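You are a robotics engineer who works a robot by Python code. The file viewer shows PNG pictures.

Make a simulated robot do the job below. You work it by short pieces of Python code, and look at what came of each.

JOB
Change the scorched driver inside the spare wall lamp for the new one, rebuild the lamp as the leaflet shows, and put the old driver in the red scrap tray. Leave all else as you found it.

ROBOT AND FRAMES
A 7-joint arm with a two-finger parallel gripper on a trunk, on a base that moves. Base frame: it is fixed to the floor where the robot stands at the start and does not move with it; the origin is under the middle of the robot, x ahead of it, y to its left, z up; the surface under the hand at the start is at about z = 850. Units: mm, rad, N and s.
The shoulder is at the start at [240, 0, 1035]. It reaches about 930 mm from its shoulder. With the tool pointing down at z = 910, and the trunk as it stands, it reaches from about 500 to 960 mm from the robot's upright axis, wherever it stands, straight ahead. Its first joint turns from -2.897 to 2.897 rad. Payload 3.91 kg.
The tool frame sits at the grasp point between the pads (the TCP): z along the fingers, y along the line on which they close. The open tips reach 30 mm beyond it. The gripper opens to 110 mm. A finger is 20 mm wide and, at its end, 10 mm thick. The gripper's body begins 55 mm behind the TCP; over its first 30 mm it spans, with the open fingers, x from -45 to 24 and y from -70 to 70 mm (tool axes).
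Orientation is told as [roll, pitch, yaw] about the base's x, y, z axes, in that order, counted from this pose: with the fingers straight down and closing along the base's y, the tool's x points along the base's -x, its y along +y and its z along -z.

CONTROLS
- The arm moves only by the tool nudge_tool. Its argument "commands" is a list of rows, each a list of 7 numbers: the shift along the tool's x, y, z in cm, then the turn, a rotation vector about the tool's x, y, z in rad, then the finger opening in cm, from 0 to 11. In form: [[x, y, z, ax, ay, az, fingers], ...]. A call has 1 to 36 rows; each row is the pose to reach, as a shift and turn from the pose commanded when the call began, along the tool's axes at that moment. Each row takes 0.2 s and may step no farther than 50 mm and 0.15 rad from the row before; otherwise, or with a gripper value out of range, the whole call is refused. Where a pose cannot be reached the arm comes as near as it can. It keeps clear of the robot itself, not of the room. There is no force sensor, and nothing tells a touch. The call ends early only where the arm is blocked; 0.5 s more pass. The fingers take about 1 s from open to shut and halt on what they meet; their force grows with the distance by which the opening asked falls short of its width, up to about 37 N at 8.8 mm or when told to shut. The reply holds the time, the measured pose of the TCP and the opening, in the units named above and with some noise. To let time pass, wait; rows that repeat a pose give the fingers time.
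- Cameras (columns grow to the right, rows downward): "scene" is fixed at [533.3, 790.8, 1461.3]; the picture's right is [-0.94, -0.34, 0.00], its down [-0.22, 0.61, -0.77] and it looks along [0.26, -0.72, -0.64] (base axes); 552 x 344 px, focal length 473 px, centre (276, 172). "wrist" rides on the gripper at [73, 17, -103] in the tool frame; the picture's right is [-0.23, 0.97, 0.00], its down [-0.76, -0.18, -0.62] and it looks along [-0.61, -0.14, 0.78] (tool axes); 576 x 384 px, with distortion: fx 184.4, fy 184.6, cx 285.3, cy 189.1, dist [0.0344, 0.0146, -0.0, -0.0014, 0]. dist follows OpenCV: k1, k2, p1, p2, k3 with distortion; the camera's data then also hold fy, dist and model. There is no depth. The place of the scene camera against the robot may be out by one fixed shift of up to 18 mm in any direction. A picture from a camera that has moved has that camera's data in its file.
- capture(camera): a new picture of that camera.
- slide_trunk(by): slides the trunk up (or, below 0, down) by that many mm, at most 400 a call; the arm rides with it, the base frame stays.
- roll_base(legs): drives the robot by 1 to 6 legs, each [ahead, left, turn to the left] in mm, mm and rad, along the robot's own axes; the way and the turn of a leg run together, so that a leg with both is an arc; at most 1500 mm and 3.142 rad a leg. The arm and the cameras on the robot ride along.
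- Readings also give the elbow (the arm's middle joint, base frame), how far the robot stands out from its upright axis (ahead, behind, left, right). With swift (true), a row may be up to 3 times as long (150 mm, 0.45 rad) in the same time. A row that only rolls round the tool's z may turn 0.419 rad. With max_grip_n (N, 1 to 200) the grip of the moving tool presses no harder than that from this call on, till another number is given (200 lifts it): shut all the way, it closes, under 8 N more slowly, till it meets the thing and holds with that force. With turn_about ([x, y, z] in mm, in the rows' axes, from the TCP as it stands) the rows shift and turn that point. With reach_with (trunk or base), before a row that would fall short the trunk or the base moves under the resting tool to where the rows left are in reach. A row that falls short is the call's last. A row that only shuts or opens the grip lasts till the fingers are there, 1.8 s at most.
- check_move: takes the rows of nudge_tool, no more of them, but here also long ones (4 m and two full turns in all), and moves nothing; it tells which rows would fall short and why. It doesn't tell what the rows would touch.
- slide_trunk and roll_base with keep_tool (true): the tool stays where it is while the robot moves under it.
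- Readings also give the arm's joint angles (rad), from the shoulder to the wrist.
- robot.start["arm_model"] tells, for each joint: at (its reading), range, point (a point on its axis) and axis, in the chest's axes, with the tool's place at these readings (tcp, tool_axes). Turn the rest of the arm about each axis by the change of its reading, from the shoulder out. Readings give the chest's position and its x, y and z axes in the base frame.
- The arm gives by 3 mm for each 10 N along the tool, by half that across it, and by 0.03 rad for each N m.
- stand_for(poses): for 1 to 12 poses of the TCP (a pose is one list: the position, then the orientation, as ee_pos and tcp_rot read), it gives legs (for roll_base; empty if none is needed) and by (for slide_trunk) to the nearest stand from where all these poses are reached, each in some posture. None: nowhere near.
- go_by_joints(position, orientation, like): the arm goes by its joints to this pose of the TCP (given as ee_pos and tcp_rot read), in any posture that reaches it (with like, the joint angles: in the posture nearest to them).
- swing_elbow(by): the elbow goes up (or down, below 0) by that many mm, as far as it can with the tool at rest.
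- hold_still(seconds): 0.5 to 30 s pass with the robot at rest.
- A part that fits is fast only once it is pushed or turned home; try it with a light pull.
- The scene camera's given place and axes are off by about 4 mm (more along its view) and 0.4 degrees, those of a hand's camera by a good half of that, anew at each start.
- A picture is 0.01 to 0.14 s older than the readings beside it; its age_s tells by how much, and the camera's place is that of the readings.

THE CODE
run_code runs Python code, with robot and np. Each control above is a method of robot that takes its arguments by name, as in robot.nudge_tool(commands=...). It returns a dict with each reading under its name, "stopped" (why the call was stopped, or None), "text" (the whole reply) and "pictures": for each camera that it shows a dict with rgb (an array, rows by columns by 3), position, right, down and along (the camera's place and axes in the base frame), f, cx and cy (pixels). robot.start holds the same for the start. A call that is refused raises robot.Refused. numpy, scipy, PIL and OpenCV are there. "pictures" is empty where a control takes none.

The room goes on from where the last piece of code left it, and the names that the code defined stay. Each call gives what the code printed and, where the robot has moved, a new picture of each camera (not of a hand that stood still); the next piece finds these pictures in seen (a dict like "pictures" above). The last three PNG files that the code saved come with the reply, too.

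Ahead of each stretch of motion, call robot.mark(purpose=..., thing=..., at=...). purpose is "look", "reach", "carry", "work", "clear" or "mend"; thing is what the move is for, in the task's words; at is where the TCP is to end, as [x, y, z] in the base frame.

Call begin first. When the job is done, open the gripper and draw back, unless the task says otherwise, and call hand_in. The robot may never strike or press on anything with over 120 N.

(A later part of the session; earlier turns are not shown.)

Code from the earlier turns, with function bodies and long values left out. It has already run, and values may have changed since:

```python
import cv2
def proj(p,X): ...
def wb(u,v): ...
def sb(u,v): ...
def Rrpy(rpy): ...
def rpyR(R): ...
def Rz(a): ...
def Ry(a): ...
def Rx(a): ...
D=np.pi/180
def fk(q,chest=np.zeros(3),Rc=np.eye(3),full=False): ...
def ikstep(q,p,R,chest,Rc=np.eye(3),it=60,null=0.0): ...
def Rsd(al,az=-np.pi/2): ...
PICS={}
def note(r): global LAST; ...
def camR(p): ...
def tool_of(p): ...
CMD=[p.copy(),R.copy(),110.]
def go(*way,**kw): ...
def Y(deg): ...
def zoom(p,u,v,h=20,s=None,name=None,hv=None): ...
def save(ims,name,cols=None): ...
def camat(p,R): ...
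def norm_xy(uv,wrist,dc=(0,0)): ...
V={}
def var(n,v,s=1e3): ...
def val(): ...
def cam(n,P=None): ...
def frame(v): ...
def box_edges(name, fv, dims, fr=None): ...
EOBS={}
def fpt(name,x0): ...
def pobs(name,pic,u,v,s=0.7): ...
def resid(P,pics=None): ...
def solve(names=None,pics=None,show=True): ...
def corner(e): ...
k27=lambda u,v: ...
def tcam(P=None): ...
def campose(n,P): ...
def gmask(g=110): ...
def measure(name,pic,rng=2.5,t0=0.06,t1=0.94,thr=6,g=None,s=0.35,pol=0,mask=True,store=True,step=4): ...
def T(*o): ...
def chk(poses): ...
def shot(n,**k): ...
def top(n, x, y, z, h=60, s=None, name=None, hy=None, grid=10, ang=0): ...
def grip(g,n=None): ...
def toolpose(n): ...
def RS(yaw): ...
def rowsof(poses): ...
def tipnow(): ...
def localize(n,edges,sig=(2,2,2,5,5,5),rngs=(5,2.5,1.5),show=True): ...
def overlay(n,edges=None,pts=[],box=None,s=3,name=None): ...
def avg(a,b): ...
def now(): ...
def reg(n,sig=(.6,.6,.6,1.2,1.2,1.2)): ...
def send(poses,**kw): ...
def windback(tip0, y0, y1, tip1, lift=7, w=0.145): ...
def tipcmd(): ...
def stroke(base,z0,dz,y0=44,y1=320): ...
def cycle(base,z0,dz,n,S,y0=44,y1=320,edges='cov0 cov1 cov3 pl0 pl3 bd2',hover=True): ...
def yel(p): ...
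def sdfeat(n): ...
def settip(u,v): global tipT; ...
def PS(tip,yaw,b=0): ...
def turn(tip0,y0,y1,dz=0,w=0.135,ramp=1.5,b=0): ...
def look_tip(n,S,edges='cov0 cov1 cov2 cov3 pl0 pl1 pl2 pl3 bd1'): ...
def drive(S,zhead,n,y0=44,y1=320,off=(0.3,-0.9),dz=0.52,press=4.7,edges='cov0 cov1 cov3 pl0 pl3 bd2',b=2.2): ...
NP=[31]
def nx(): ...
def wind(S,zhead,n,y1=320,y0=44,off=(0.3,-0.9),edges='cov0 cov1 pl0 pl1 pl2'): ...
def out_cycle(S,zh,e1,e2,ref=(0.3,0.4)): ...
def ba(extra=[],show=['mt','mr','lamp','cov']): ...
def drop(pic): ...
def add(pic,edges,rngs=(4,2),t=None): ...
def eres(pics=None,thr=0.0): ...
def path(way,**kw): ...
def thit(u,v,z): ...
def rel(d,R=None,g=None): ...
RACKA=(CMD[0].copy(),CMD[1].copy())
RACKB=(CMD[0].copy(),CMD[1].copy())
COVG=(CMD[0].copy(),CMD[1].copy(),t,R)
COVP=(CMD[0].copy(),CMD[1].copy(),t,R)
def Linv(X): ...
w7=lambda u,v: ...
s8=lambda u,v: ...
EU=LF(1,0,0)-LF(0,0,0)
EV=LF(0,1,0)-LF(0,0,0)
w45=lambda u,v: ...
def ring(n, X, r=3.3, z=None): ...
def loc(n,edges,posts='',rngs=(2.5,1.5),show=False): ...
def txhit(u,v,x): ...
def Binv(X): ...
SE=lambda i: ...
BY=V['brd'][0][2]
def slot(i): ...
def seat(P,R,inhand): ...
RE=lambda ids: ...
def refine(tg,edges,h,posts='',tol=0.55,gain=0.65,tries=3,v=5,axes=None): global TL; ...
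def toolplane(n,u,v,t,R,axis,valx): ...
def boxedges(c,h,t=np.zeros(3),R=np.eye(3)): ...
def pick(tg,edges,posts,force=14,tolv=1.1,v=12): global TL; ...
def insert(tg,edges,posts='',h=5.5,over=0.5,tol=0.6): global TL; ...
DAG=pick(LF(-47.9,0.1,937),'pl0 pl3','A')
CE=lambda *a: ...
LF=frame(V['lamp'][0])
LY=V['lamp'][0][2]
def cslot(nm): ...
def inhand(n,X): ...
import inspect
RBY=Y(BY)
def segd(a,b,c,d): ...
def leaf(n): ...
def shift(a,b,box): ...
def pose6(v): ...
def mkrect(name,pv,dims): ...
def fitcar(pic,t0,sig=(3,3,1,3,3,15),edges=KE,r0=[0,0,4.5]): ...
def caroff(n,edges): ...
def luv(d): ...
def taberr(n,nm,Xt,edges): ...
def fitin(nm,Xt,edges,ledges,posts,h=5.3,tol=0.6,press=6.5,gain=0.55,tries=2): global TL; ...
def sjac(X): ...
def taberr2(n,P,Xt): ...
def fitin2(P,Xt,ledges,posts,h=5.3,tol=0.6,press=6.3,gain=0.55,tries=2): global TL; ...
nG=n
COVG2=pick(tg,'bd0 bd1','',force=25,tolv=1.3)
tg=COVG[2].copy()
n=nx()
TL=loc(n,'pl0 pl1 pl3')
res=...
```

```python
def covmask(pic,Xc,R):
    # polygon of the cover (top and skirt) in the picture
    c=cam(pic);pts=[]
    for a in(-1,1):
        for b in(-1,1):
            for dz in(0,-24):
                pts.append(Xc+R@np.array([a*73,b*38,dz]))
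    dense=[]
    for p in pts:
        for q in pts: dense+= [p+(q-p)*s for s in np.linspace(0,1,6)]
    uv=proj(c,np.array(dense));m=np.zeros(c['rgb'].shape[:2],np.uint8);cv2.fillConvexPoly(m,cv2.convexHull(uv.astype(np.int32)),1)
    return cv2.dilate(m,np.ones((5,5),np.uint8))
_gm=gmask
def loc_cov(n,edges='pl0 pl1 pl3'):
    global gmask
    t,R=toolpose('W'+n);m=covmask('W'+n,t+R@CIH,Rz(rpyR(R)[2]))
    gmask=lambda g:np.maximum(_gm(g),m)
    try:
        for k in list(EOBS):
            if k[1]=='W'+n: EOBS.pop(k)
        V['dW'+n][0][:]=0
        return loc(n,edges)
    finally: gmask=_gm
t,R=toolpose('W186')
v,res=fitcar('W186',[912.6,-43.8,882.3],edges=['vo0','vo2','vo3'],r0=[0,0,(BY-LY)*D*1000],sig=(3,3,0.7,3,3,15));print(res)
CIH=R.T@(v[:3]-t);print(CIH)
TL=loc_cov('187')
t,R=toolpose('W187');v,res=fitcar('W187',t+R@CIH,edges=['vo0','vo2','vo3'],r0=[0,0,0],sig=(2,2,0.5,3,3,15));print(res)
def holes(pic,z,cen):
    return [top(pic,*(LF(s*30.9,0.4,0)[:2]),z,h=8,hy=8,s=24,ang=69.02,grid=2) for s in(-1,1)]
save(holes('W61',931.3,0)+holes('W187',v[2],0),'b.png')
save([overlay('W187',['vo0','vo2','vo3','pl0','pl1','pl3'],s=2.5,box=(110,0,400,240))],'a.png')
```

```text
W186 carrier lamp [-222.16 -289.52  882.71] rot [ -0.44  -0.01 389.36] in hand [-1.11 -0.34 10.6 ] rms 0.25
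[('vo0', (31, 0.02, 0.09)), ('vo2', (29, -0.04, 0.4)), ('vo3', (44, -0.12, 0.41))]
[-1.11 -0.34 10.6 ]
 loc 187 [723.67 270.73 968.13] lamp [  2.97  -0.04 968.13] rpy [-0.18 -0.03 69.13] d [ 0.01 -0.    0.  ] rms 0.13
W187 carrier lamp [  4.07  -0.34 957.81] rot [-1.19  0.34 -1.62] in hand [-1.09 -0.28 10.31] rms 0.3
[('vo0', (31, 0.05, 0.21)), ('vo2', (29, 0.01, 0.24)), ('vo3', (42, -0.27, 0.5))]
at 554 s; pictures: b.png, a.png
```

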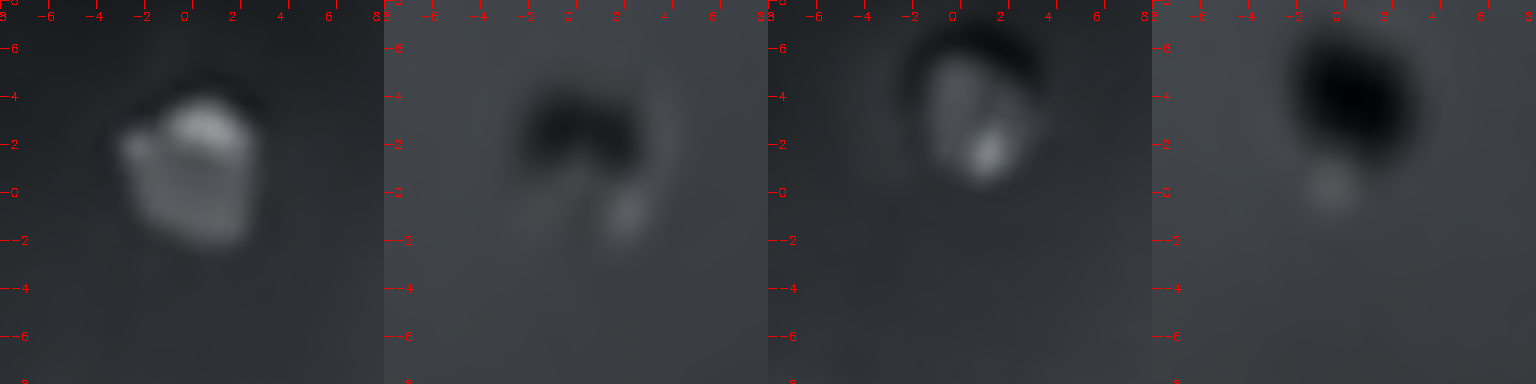

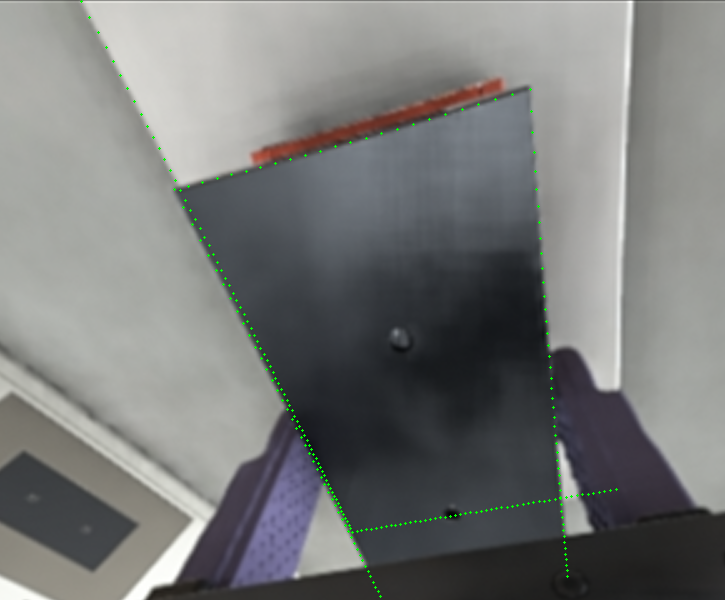

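```python
V['gpose'][0][:]=np.r_[LF(0.2,0.48,0)[:2],69.02+0.21];V['gpose'][1][:]=V['gpose'][0]
CIH=np.array([-1.1,-0.3,10.4])
def covstate(n,edges='pl0 pl1 pl3 gs3'):
    global TL
    TL=loc_cov(n,edges);t,R=toolpose('W'+n)
    c=t+R@CIH;print(' cover by hand',Linv(c),'yaw',(rpyR(R)[2]-LY*D)*1000-3.0)
    return c
go((np.array([722.0,266.3,967.0]),None,None),(np.array([722.0,266.3,962.0]),None,None),v=3,blend=0)
n=nx();shot(n);c=covstate(n)
save([overlay('W'+n,['gs3','pl0','pl1','pl3'],s=2.5,box=(110,0,400,240)),zoom(PICS['S'+n],277,200,55,6)],'a.png')
save(holes('W'+n,c[2],0),'b.png')
```

```text
t 554.9 ee [722.1, 267.1, 962.2] rot [-0.007, 0.0, 1.208] grip 72.6 q [-1.691, 1.588, 1.552, 2.051, 1.546, 1.576, 1.574] stopped None
 tcp [722.64 267.34 961.5 ] err [ 0.64  1.04 -0.5 ] rot err mrad [-2.4  -4.96  3.8 ] elbow [371.9, 363.2, 1163.5]
 loc 188 [722.35 267.45 961.35] lamp [ -0.57   0.02 961.35] rpy [-0.31  0.02 69.21] d [-0.28  0.11 -0.16] rms 0.14
 cover by hand [  0.53  -0.33 950.95] yaw 0.19791480630104985
at 555 s; pictures: scene, wrist, a.png, b.png
```

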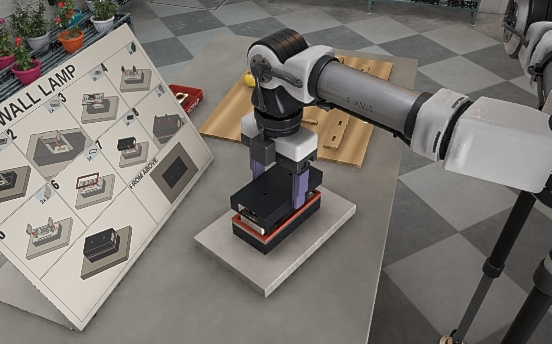

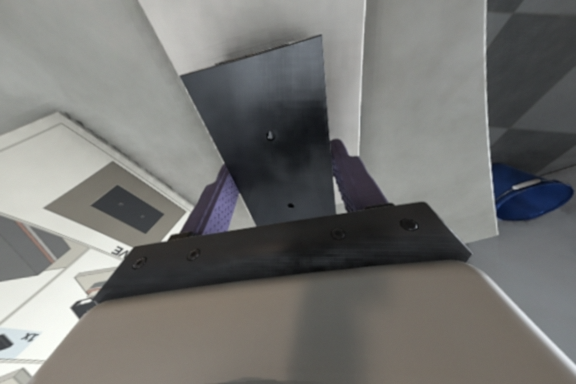

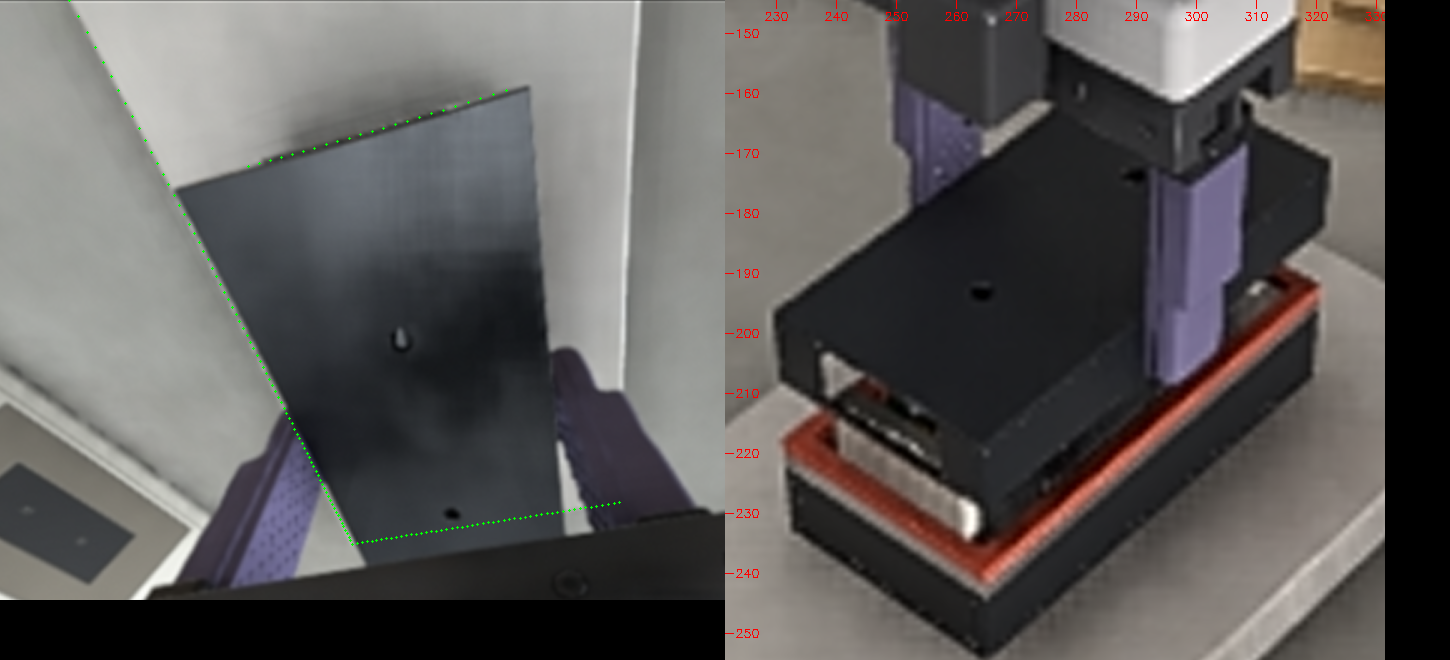

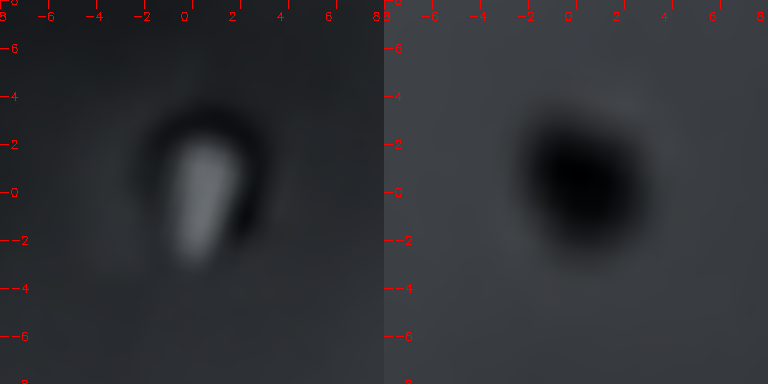

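```python
d=-0.25*EU+0.35*EV
go(rel(d+[0,0,-4]),rel(d+[0,0,-17.5]),v=4,blend=0)
n=nx();shot(n);c=covstate(n,'pl0 pl1 pl3')
save(holes('W'+n,c[2],0)+holes('W62',931.5,0),'b.png')
save([zoom(PICS['S'+n],277,205,52,7),zoom(PICS['S62'],277,205,52,7)],'a.png')
print(shift('S62','S'+n,(228,196,268,232)),shift('S62','S'+n,(305,172,326,192)))
```

```text
t 556.3 ee [721.5, 267.9, 947.3] rot [-0.007, -0.002, 1.208] grip 72.6 q [-1.693, 1.56, 1.574, 2.054, 1.583, 1.567, 1.571] stopped None
 tcp [721.48 267.3  946.38] err [-0.11  1.1   1.88] rot err mrad [-1.02 -5.45  4.12] elbow [370.6, 361.3, 1151.8]
 loc 189 [721.61 267.25 946.46] lamp [ -1.02   0.64 946.46] rpy [-0.32 -0.05 69.24] d [ 0.13 -0.05  0.08] rms 0.1
 cover by hand [  0.09   0.29 936.06] yaw 0.7521463893930296
(array([-0.16, -1.21]), 0.939) (array([ 0.79, -1.82]), 0.987)
at 556 s; pictures: scene, wrist, b.png, a.png
```

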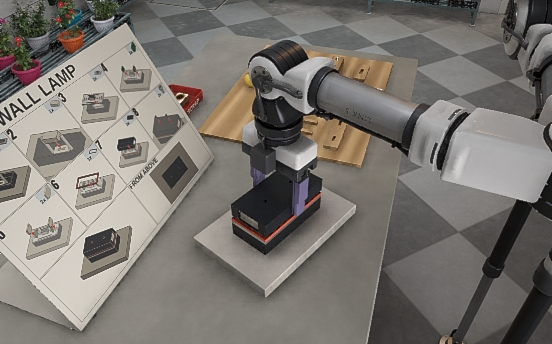

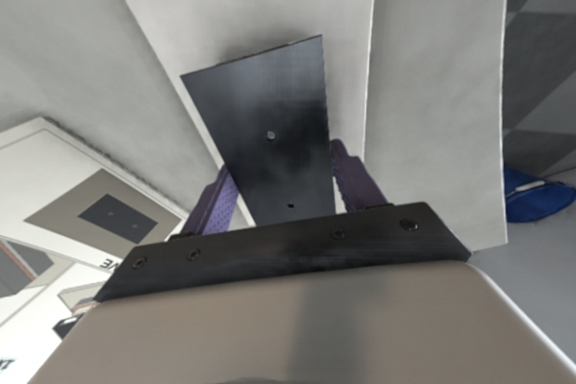

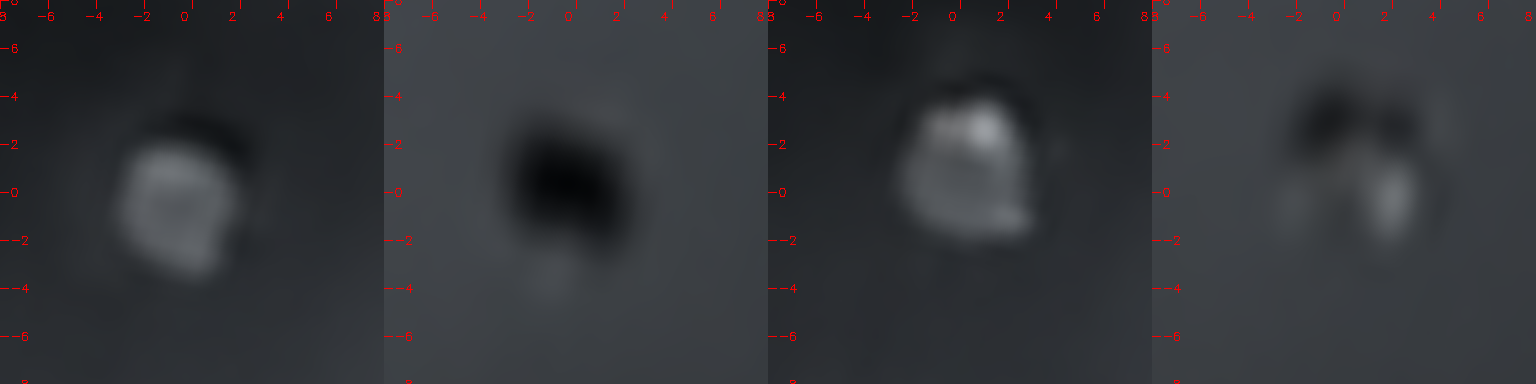

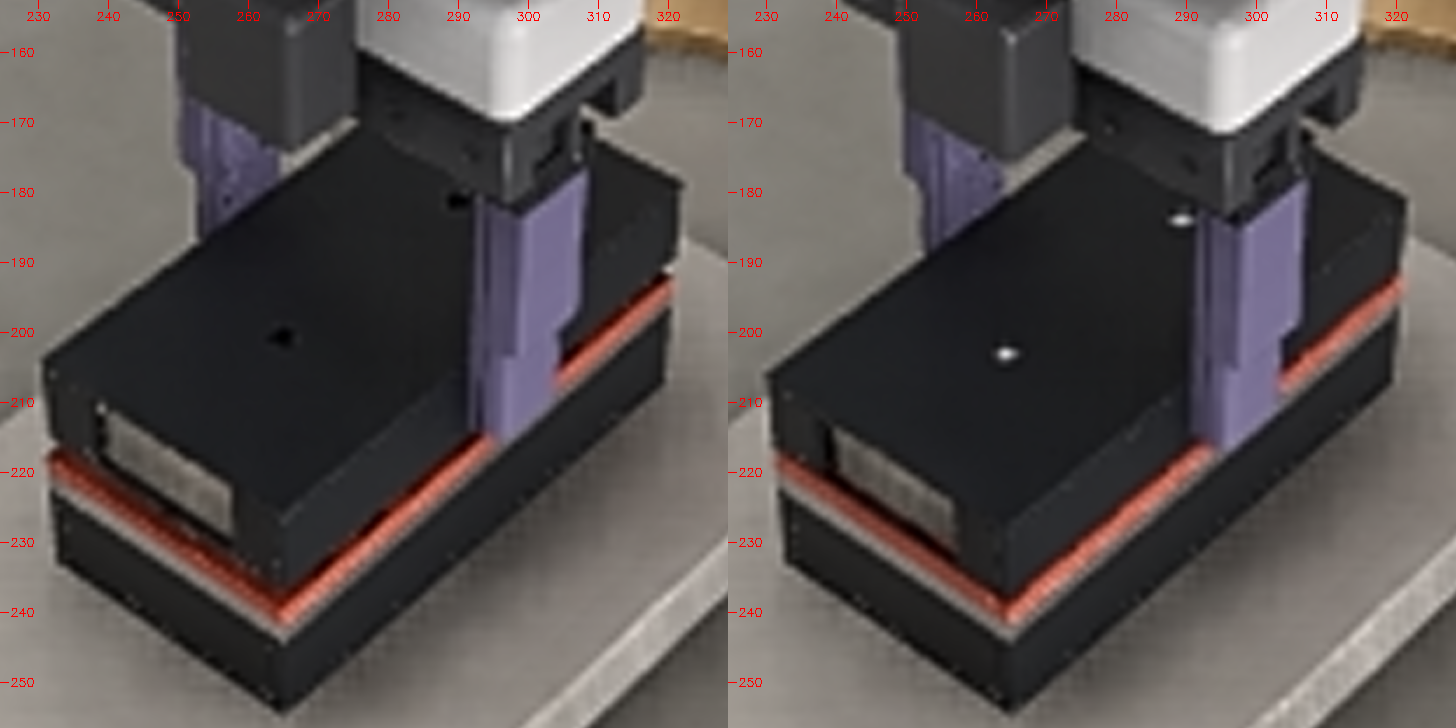

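```python
go(rel([0,0,-4.0]),v=2)
n=nx();shot(n);c=covstate(n,'pl0 pl1 pl3')
save(holes('W'+n,c[2],0)+holes('W62',931.5,0),'b.png')
save([zoom(PICS['S'+n],277,205,52,7),zoom(PICS['S62'],277,205,52,7)],'a.png')
print(shift('S62','S'+n,(228,196,268,232)),shift('S62','S'+n,(305,172,326,192)))
```

```text
t 557.4 ee [721.9, 267.2, 940.4] rot [-0.005, 0.0, 1.208] grip 72.6 q [-1.691, 1.557, 1.583, 2.053, 1.59, 1.564, 1.574] stopped None
 tcp [722.06 267.42 940.55] err [0.47 1.23 0.05] rot err mrad [-0.74 -3.24  3.78] elbow [372.0, 361.8, 1151.6]
 loc 190 [722.29 267.33 940.69] lamp [ -0.7    0.03 940.69] rpy [-0.2  -0.02 69.22] d [ 0.24 -0.09  0.14] rms 0.08
 cover by hand [  0.41  -0.3  930.29] yaw 0.39034677727645395
(array([0.3 , 0.24]), 0.993) (array([0.58, 0.14]), 0.99)
at 557 s; pictures: scene, wrist, b.png, a.png
```

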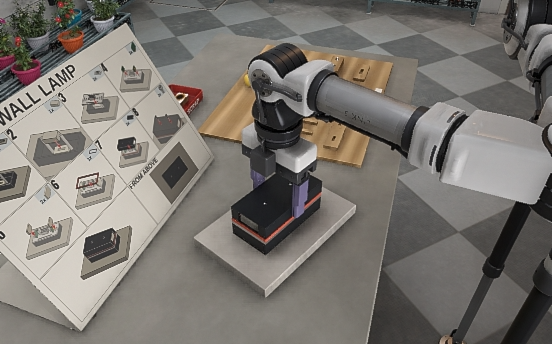

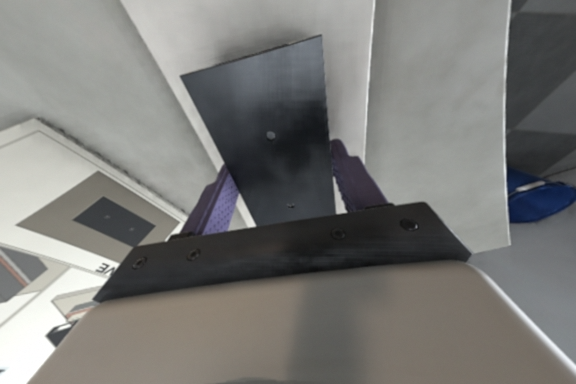

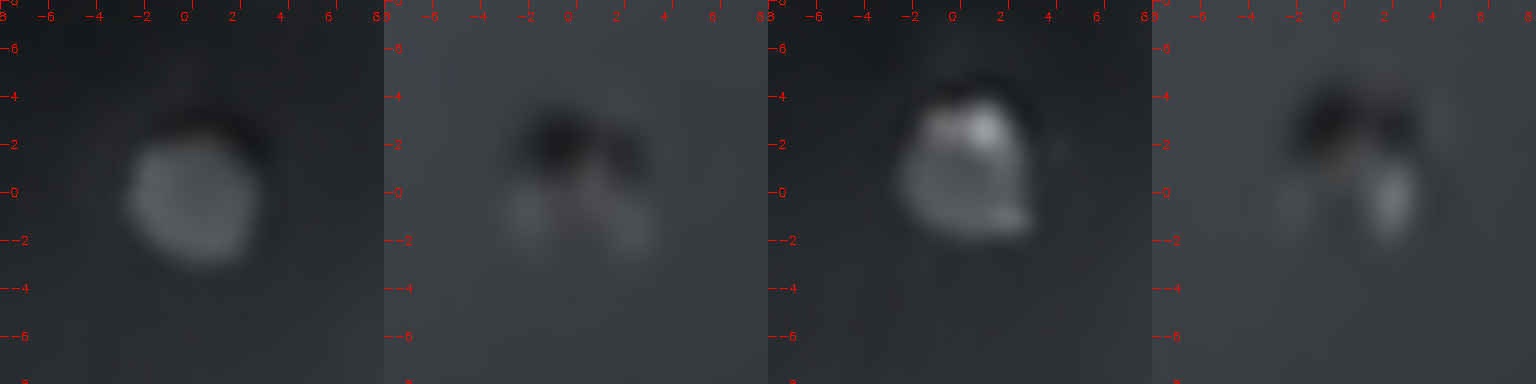

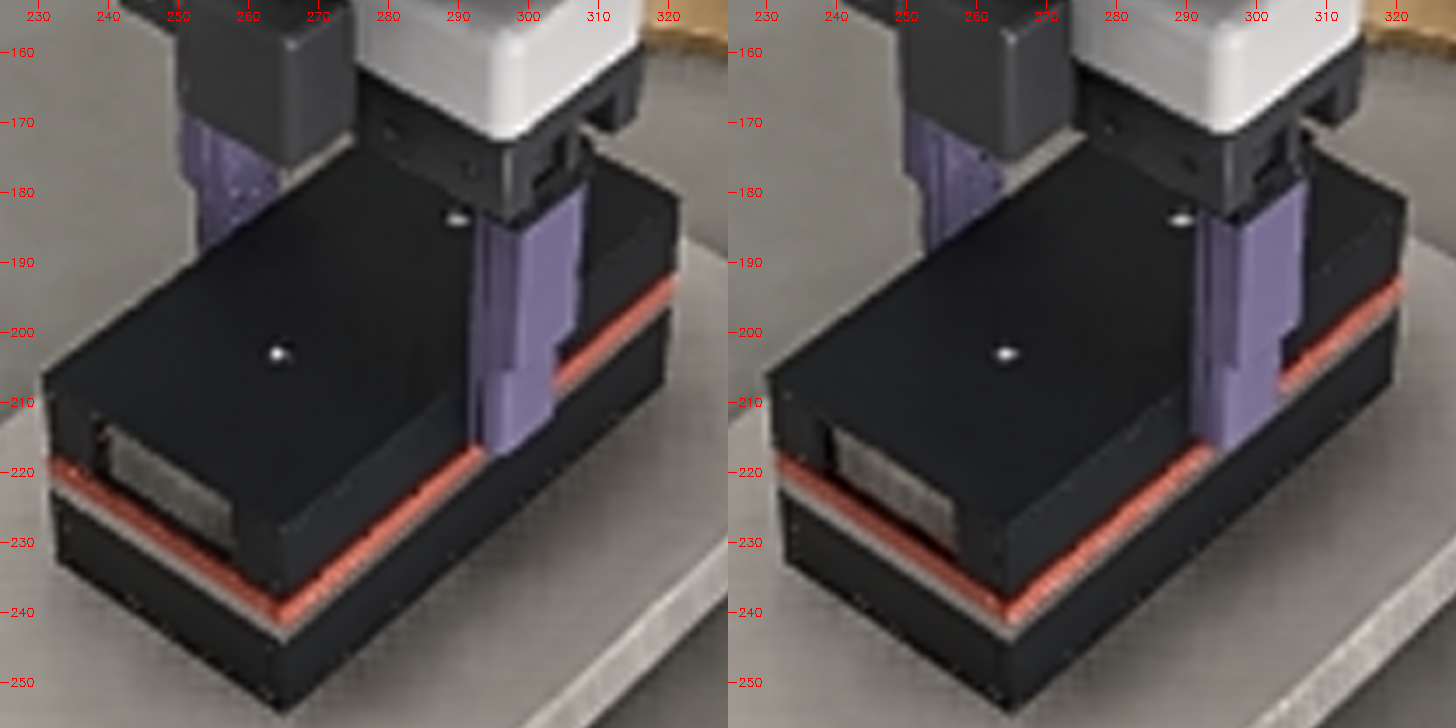

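```python
robot.mark(purpose='clear',thing='cover',at=(CMD[0]+[0,0,35]).tolist())
grip(87)
go(rel([0,0,35]),v=20)
n=nx();shot(n);nV=n;loc(n,'pl0 pl3');fitcar('W'+n,[722.6,268.1,931.0],edges=['vo0','vo2','vo3','vo1'],r0=[0,0,0],sig=(3,3,0.7,3,3,15))
print(RACKA,RACKB)
for p in range(44,60):
    if 'W%d'%p in PICS: print(p,toolpose('W%d'%p)[0],PICS['W%d'%p].get('g'))
R90=Y(90)
tg=np.r_[V['p_hB'][0][:2],908.8]
robot.mark(purpose='reach',thing='first screw',at=tg.tolist())
go(rel([0,-15,10]),(tg+[0,40,75],R90,20),(tg+[0,-0.7,12],R90,20),blend=[8,35])
n=nx();shot(n);TL=loc(n,'bd3 bd2 bd0');print(tg-TL[0])
save(holes('W'+nV,931.0,0)+holes('W60',931.3,0),'b.png')
save([overlay('W'+n,None,[V['p_hB'][0]+[0,0,3],V['p_hA'][0]+[0,0,3]],s=6,box=(230,95,340,195)),zoom(PICS['S'+n],277,205,52,6)],'a.png')
```

```text
t 558.2 ee [721.4, 267.1, 940.1] rot [-0.005, 0.0, 1.206] grip 86.6 q [-1.691, 1.557, 1.585, 2.053, 1.59, 1.562, 1.574] stopped None
 tcp [722.39 267.11 940.19] err [ 0.81  0.91 -0.31] rot err mrad [-1.02 -4.58  1.97] elbow [372.4, 361.7, 1150.3]
t 559.2 ee [721.0, 268.2, 976.2] rot [-0.005, -0.002, 1.206] grip 86.6 q [-1.691, 1.6, 1.517, 2.053, 1.522, 1.6, 1.573] stopped None
 tcp [721.89 267.2  976.02] err [0.31 1.01 0.52] rot err mrad [-1.06 -3.65  3.09] elbow [371.1, 361.2, 1164.1]
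 loc 191 [721.57 267.33 975.85] lamp [ -0.96   0.71 975.85] rpy [-0.21 -0.02 69.17] d [-0.33  0.13 -0.17] rms 0.1
W191 carrier lamp [  0.83   0.32 930.85] rot [-2.17  0.37  0.92] in hand [-1.77 -0.24 45.01] rms 0.23
(array([ 773.14, -328.48,  908.22]), array([[-0., -1.,  0.],
       [-1.,  0.,  0.],
       [ 0.,  0., -1.]])) (array([ 771.77, -287.28,  908.92]), array([[-0., -1.,  0.],
       [-1.,  0.,  0.],
       [ 0.,  0., -1.]]))
44 [ 724.68  305.96 1121.75] 32.3
45 [ 944.6  -161.34  880.5 ] 32.3
46 [ 944.73 -161.12  880.43] 51.8
47 [711.14 239.08 983.55] 21.1
48 [710.92 240.07 962.93] 19.3
49 [711.44 240.09 962.95] 8.2
50 [709.99 240.24 985.62] 8.1
51 [ 770.82 -328.39  924.19] 8.1
52 [ 773.05 -327.05  914.33] 8.1
53 [ 772.72 -327.05  909.37] 8.1
54 [ 772.93 -326.87  909.52] 18.0
55 [731.35 297.98 978.17] 18.0
56 [734.79 297.34 962.85] 18.0
57 [733.85 297.65 983.83] 8.4
58 [ 772.01 -289.04  918.06] 8.4
59 [ 771.33 -286.74  910.13] 8.4
t 563.0 ee [772.1, -287.9, 921.0] rot [0.003, -0.003, 1.566] grip 19.9 q [-0.288, 1.611, 1.684, 1.855, 1.562, 1.454, 0.01] stopped None
 tcp [ 772.15 -288.23  920.95] err [0.92 0.45 0.15] rot err mrad [ 2.56  3.   -4.54] elbow [732.5, 66.9, 1165.6]
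 loc 192 [ 771.91 -288.53  920.66] lamp [-501.97 -245.28  920.66] rpy [ 0.19 -0.14 89.74] d [-0.24 -0.3  -0.29] rms 0.16
[ -0.68   0.55 -11.86]
at 563 s; pictures: scene, wrist, b.png, a.png
```

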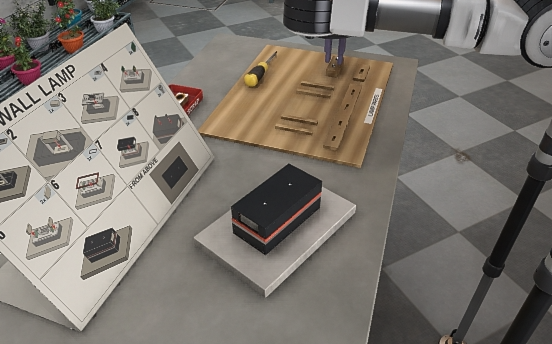

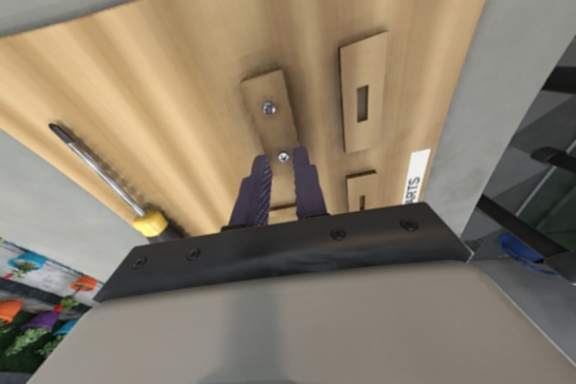

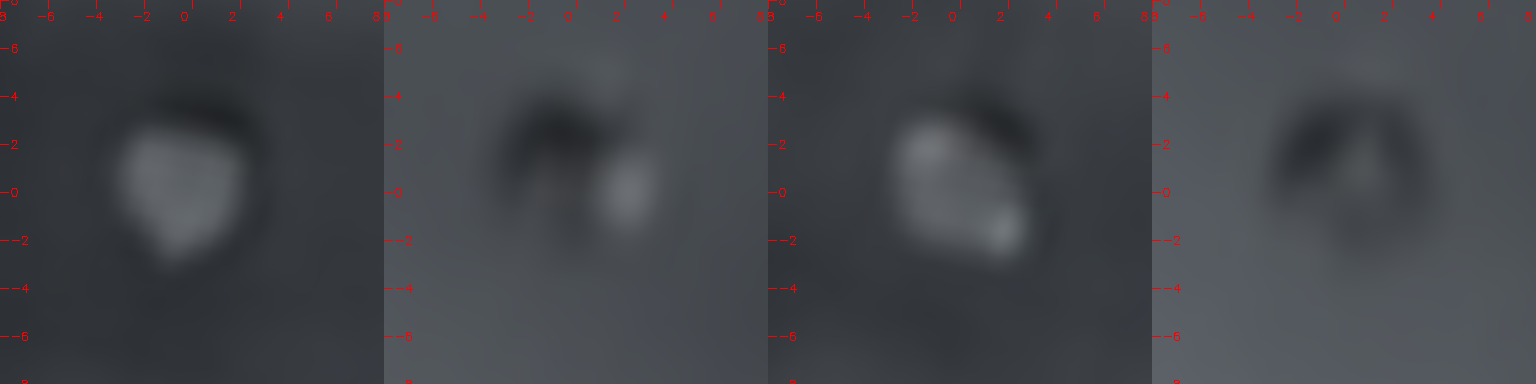

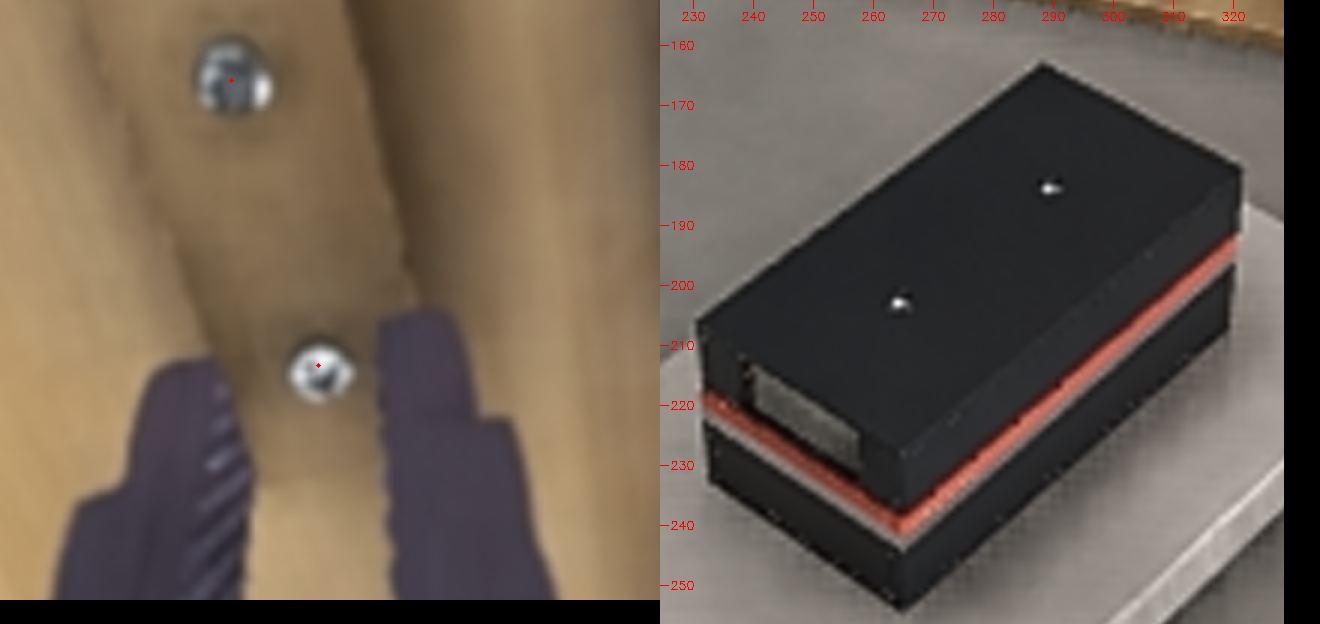

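```python
tg=np.array([771.1,-287.5,908.2]);BE='bd3 bd2 bd0'
e=tg-TL[0]
go(rel([e[0]*0.6,e[1]*0.6,e[2]*0.4]),rel([e[0]*0.6,e[1]*0.6,e[2]]),v=5,blend=1)
n=nx();shot(n);TL=loc(n,BE);print(tg-TL[0])
save([overlay('W'+n,None,None or [],s=8,box=(245,130,325,190)),overlay('W59',None,s=8,box=(245,130,325,190))],'a.png')
```

```text
t 564.2 ee [771.3, -287.2, 908.8] rot [0.002, -0.003, 1.566] grip 19.9 q [-0.291, 1.597, 1.703, 1.859, 1.581, 1.438, 0.007] stopped None
 tcp [ 771.9  -286.84  909.07] err [1.16 1.22 0.73] rot err mrad [ 1.92  1.68 -4.11] elbow [734.2, 69.2, 1161.1]
 loc 193 [ 770.85 -287.01  908.84] lamp [-500.92 -243.74  908.84] rpy [ 0.16 -0.09 89.77] d [-1.06 -0.17 -0.23] rms 0.16
[ 0.25 -0.49 -0.64]
at 564 s; pictures: scene, wrist, a.png
```

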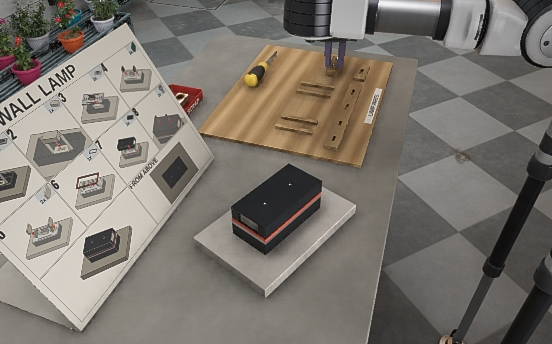

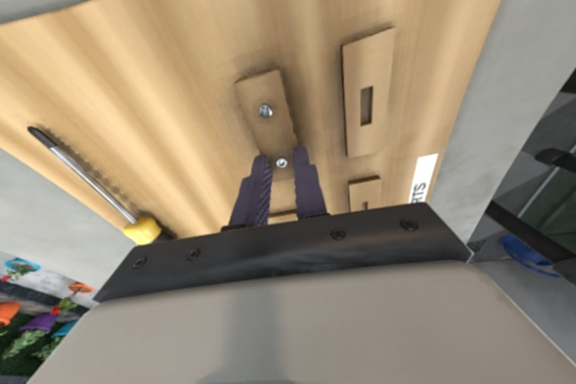

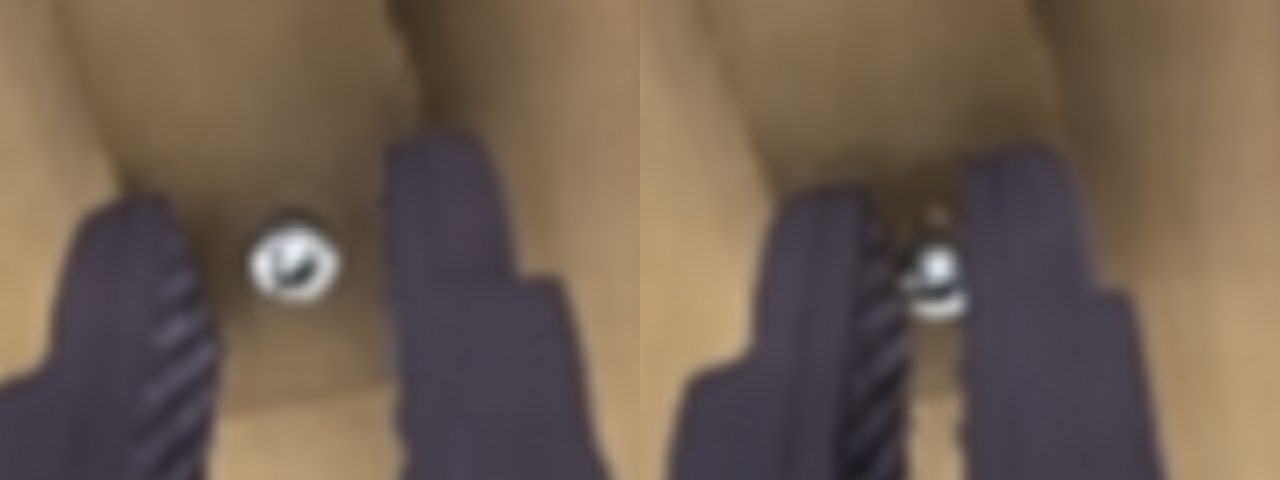

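```python
send([(CMD[0]+[0,0,-0.7],CMD[1],20),(CMD[0]+[0,0,-0.7],CMD[1],0)],max_grip_n=15)
n=nx();shot(n);TL=loc(n,BE);n1=n
robot.mark(purpose='carry',thing='first screw to its hole in the cover',at=(V['p_pB'][0]*[1,1,0]+[0,0,965]).tolist())
go(rel([0,0,18]),v=5)
n=nx();shot(n);TL=loc(n,BE)
save([overlay('W'+n1,None,s=8,box=(255,135,310,185)),overlay('W'+n,None,s=8,box=(255,135,310,185)),overlay('W58',None,s=8,box=(255,135,310,185))],'a.png')
save([zoom(PICS['S'+n],335,55,16,20),zoom(PICS['S58'],335,55,16,20)],'b.png')
```

```text
t 565.5 ee [770.3, -288.3, 908.1] rot [0.002, -0.003, 1.566] grip 8.0 q [-0.29, 1.611, 1.689, 1.862, 1.564, 1.447, 0.005] stopped None
 tcp [ 770.81 -288.04  908.5 ] err [0.07 0.01 0.85] rot err mrad [ 1.66  1.84 -3.02] elbow [732.9, 68.1, 1158.5]
 loc 194 [ 770.23 -288.19  908.8 ] lamp [-502.24 -243.58  908.8 ] rpy [ 0.13 -0.07 89.82] d [-0.58 -0.14  0.3 ] rms 0.15
t 566.9 ee [770.1, -288.4, 926.6] rot [0.002, -0.002, 1.566] grip 8.0 q [-0.293, 1.634, 1.662, 1.864, 1.534, 1.466, 0.009] stopped None
 tcp [ 771.54 -287.74  926.23] err [0.8  0.31 0.58] rot err mrad [ 0.77  1.43 -3.58] elbow [734.7, 68.7, 1165.7]
 loc 195 [ 770.95 -287.83  926.04] lamp [-501.66 -244.13  926.04] rpy [ 0.12 -0.04 89.78] d [-0.59 -0.09 -0.18] rms 0.22
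at 567 s; pictures: scene, wrist, a.png, b.png
```

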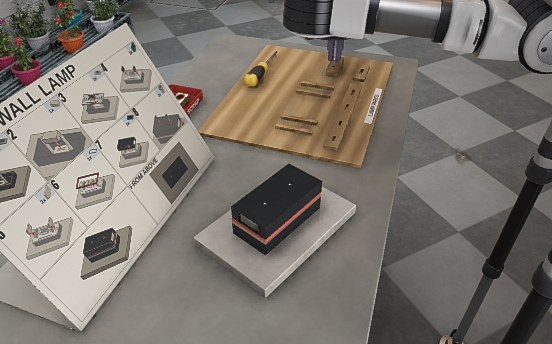

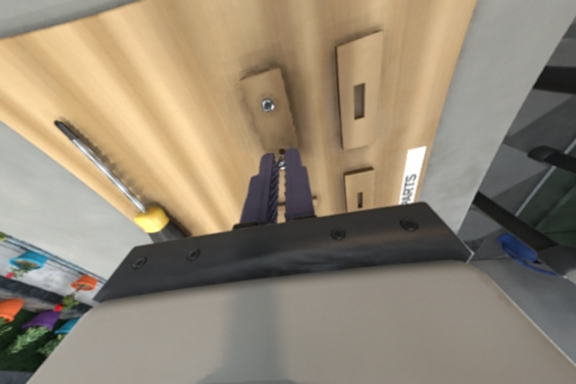

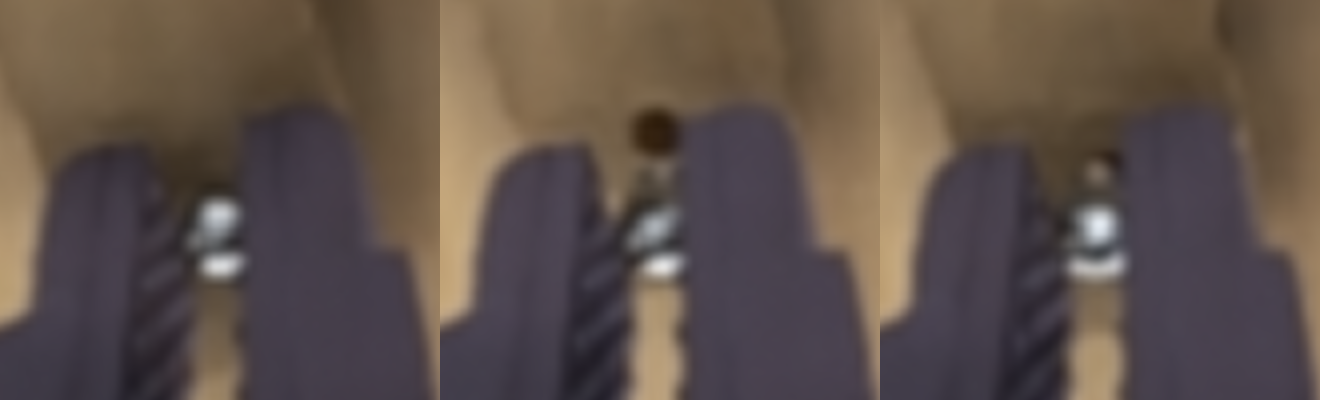

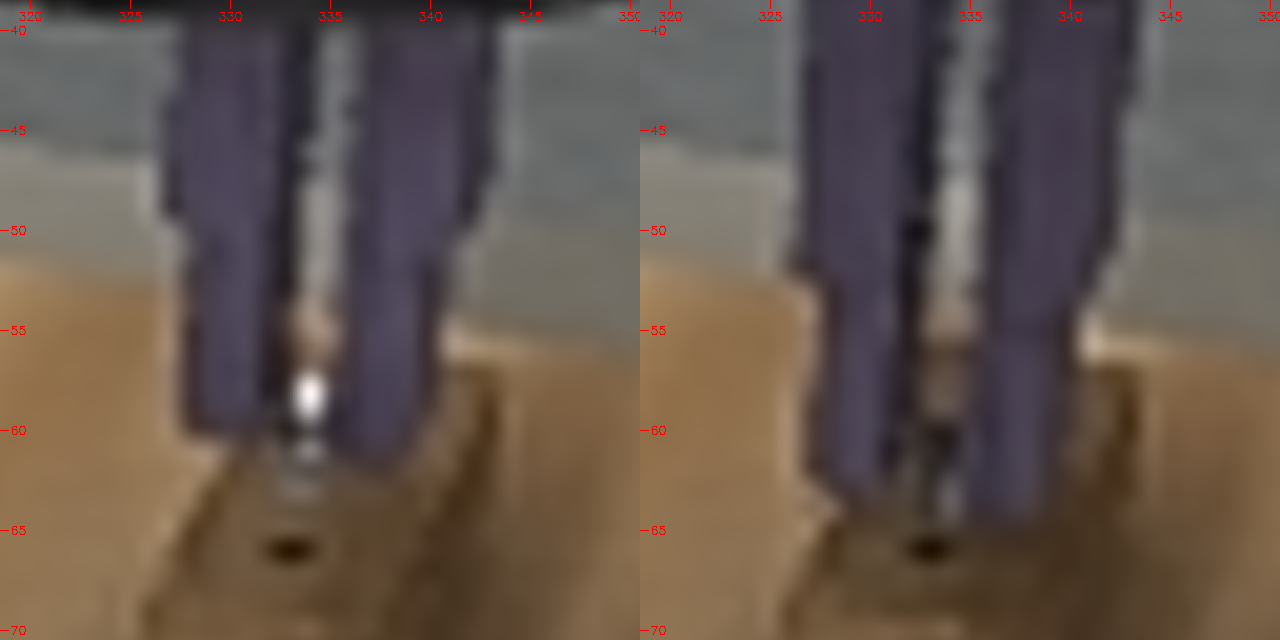

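```python
COVNOW=V['cq'][0].copy();print(COVNOW)
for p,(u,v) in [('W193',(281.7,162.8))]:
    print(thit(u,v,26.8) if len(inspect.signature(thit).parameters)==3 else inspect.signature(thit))
XS=np.array([-0.7,0.0,38.6])
HB=np.array([733.4,297.3,926.7]);HA=np.array([711.1,239.4,926.7])
tg=seat(HB,R90,XS);print(tg)
go(rel([0,0,65]),(tg+[2,-25,45],R90,0),(tg+[0,-1.0,9],R90,0),blend=[35,15])
n=nx();shot(n);SEG='pl0 pl1 vo0 vo2 vo1'
TL=loc(n,SEG);print(taberr2(n,HB,XS))
t,R=TL
save([overlay('W'+n,None,[t+R@XS,HB*[1,1,0]+[0,0,931]],s=10,box=(255,135,310,185)),overlay('W'+n,SEG.split(),s=2,box=(100,0,450,250))],'a.png')
save([zoom(PICS['S'+n],266,197,16,20),zoom(PICS['S56'],266,197,16,20)],'b.png')
```

```text
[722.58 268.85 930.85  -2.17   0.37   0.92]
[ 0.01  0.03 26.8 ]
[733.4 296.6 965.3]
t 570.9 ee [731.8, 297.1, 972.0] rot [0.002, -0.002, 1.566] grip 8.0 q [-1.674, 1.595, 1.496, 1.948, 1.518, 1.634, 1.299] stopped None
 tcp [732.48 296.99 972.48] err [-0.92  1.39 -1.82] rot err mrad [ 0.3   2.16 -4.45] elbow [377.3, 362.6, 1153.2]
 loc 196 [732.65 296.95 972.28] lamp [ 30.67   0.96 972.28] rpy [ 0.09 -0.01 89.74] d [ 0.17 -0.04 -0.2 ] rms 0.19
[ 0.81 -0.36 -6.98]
at 571 s; pictures: scene, wrist, a.png, b.png
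```

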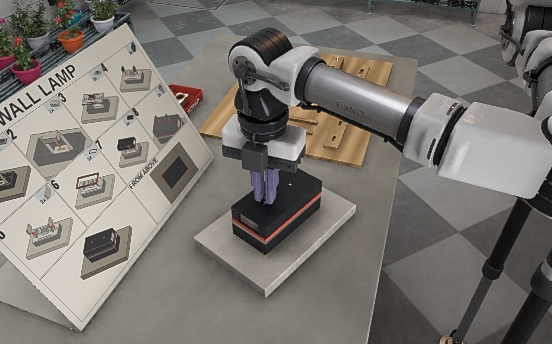

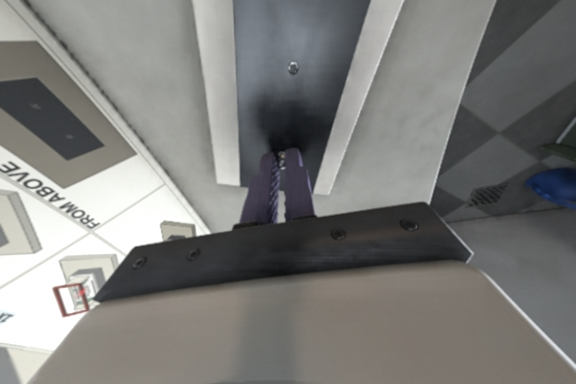

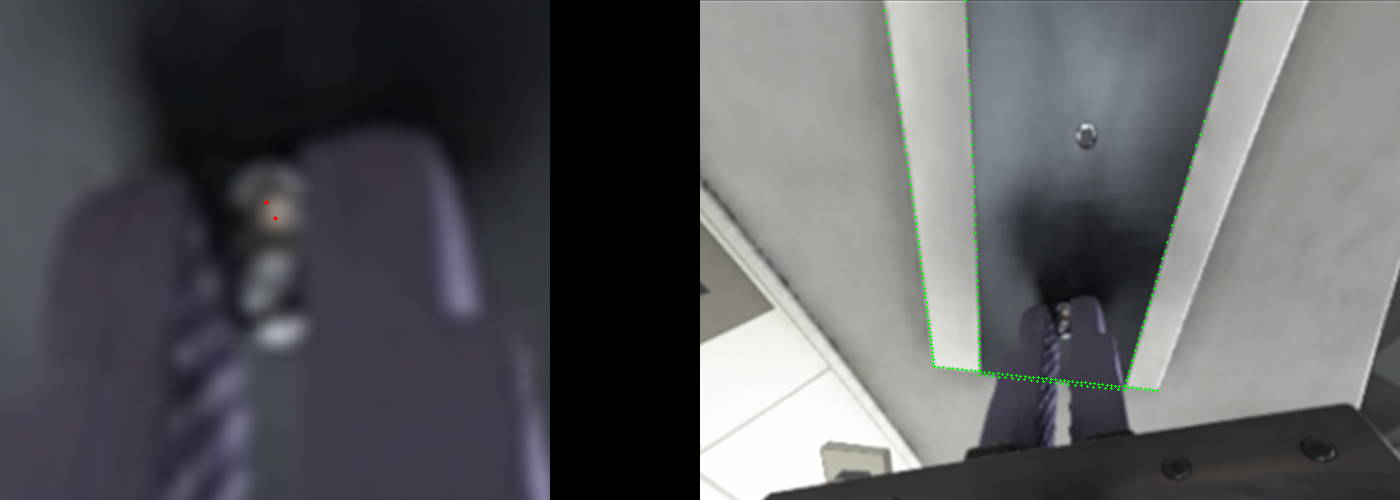

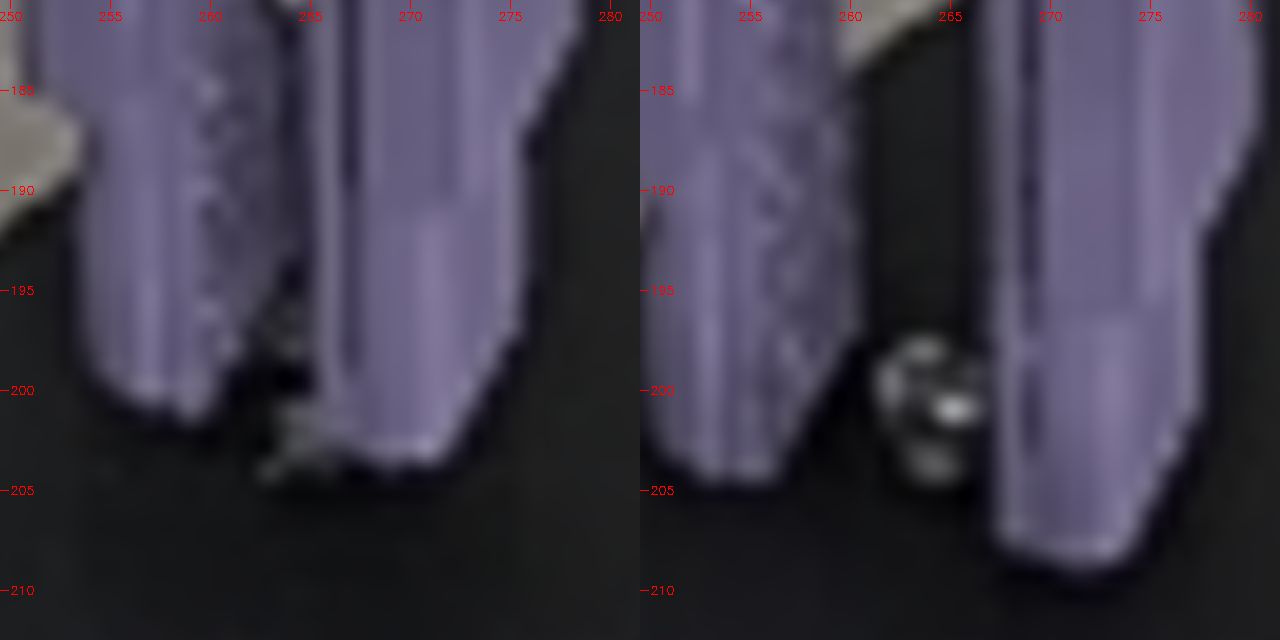

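```python
XS=np.array([-1.1,0.0,38.6])
def screwin(H,XS,SEG):
    global TL
    n=str(NP[0]-1);e=taberr2(n,H,XS);print('err',e)
    d=np.r_[e[:2]*0.55,0]
    go(rel(d+[0,0,max(e[2]+5.5,-6)*1.0]),rel(d+[0,0,e[2]+3.2]),v=2.5,blend=0)
    n=nx();shot(n);TL=loc(n,SEG);e=taberr2(n,H,XS);print('err',e)
    if np.linalg.norm(e[:2])>0.75: return False
    go(rel([e[0]*0.5,e[1]*0.5,e[2]-0.8]),v=2)
    n=nx();shot(n);TL=loc(n,SEG);e=taberr2(n,H,XS);print('err',e)
    return True
print(screwin(HB,XS,SEG));n=str(NP[0]-1)
save([overlay('W196',None,s=10,box=(255,135,310,185)),overlay('W'+n,None,s=10,box=(255,135,310,185))],'a.png')
save([zoom(PICS['S'+n],266,197,16,20),zoom(PICS['S56'],266,197,16,20)],'b.png')
```

```text
err [ 0.8  -0.76 -6.98]
t 571.8 ee [733.2, 296.0, 970.2] rot [0.002, -0.002, 1.566] grip 8.1 q [-1.672, 1.593, 1.499, 1.951, 1.524, 1.63, 1.293] stopped None
 tcp [733.95 295.18 970.7 ] err [ 0.11 -0.01  0.18] rot err mrad [ 1.38  2.45 -3.11] elbow [375.6, 362.4, 1154.0]
 loc 197 [733.36 295.44 970.08] lamp [ 29.51  -0.24 970.08] rpy [ 0.11 -0.08 89.79] d [-0.59  0.26 -0.62] rms 0.2
err [ 0.11  0.71 -4.79]
t 572.9 ee [732.8, 295.4, 965.5] rot [0.002, -0.002, 1.566] grip 8.0 q [-1.672, 1.588, 1.506, 1.951, 1.531, 1.625, 1.293] stopped None
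 tcp [733.04 295.93 965.  ] err [-0.86  0.39  0.07] rot err mrad [ 2.04  2.21 -3.91] elbow [375.5, 360.6, 1149.6]
 loc 198 [733.48 295.98 965.65] lamp [ 30.06  -0.16 965.65] rpy [ 0.07 -0.1  89.77] d [0.45 0.05 0.65] rms 0.21
err [-0.04  0.15 -0.35]
True
at 573 s; pictures: scene, wrist, a.png, b.png
```

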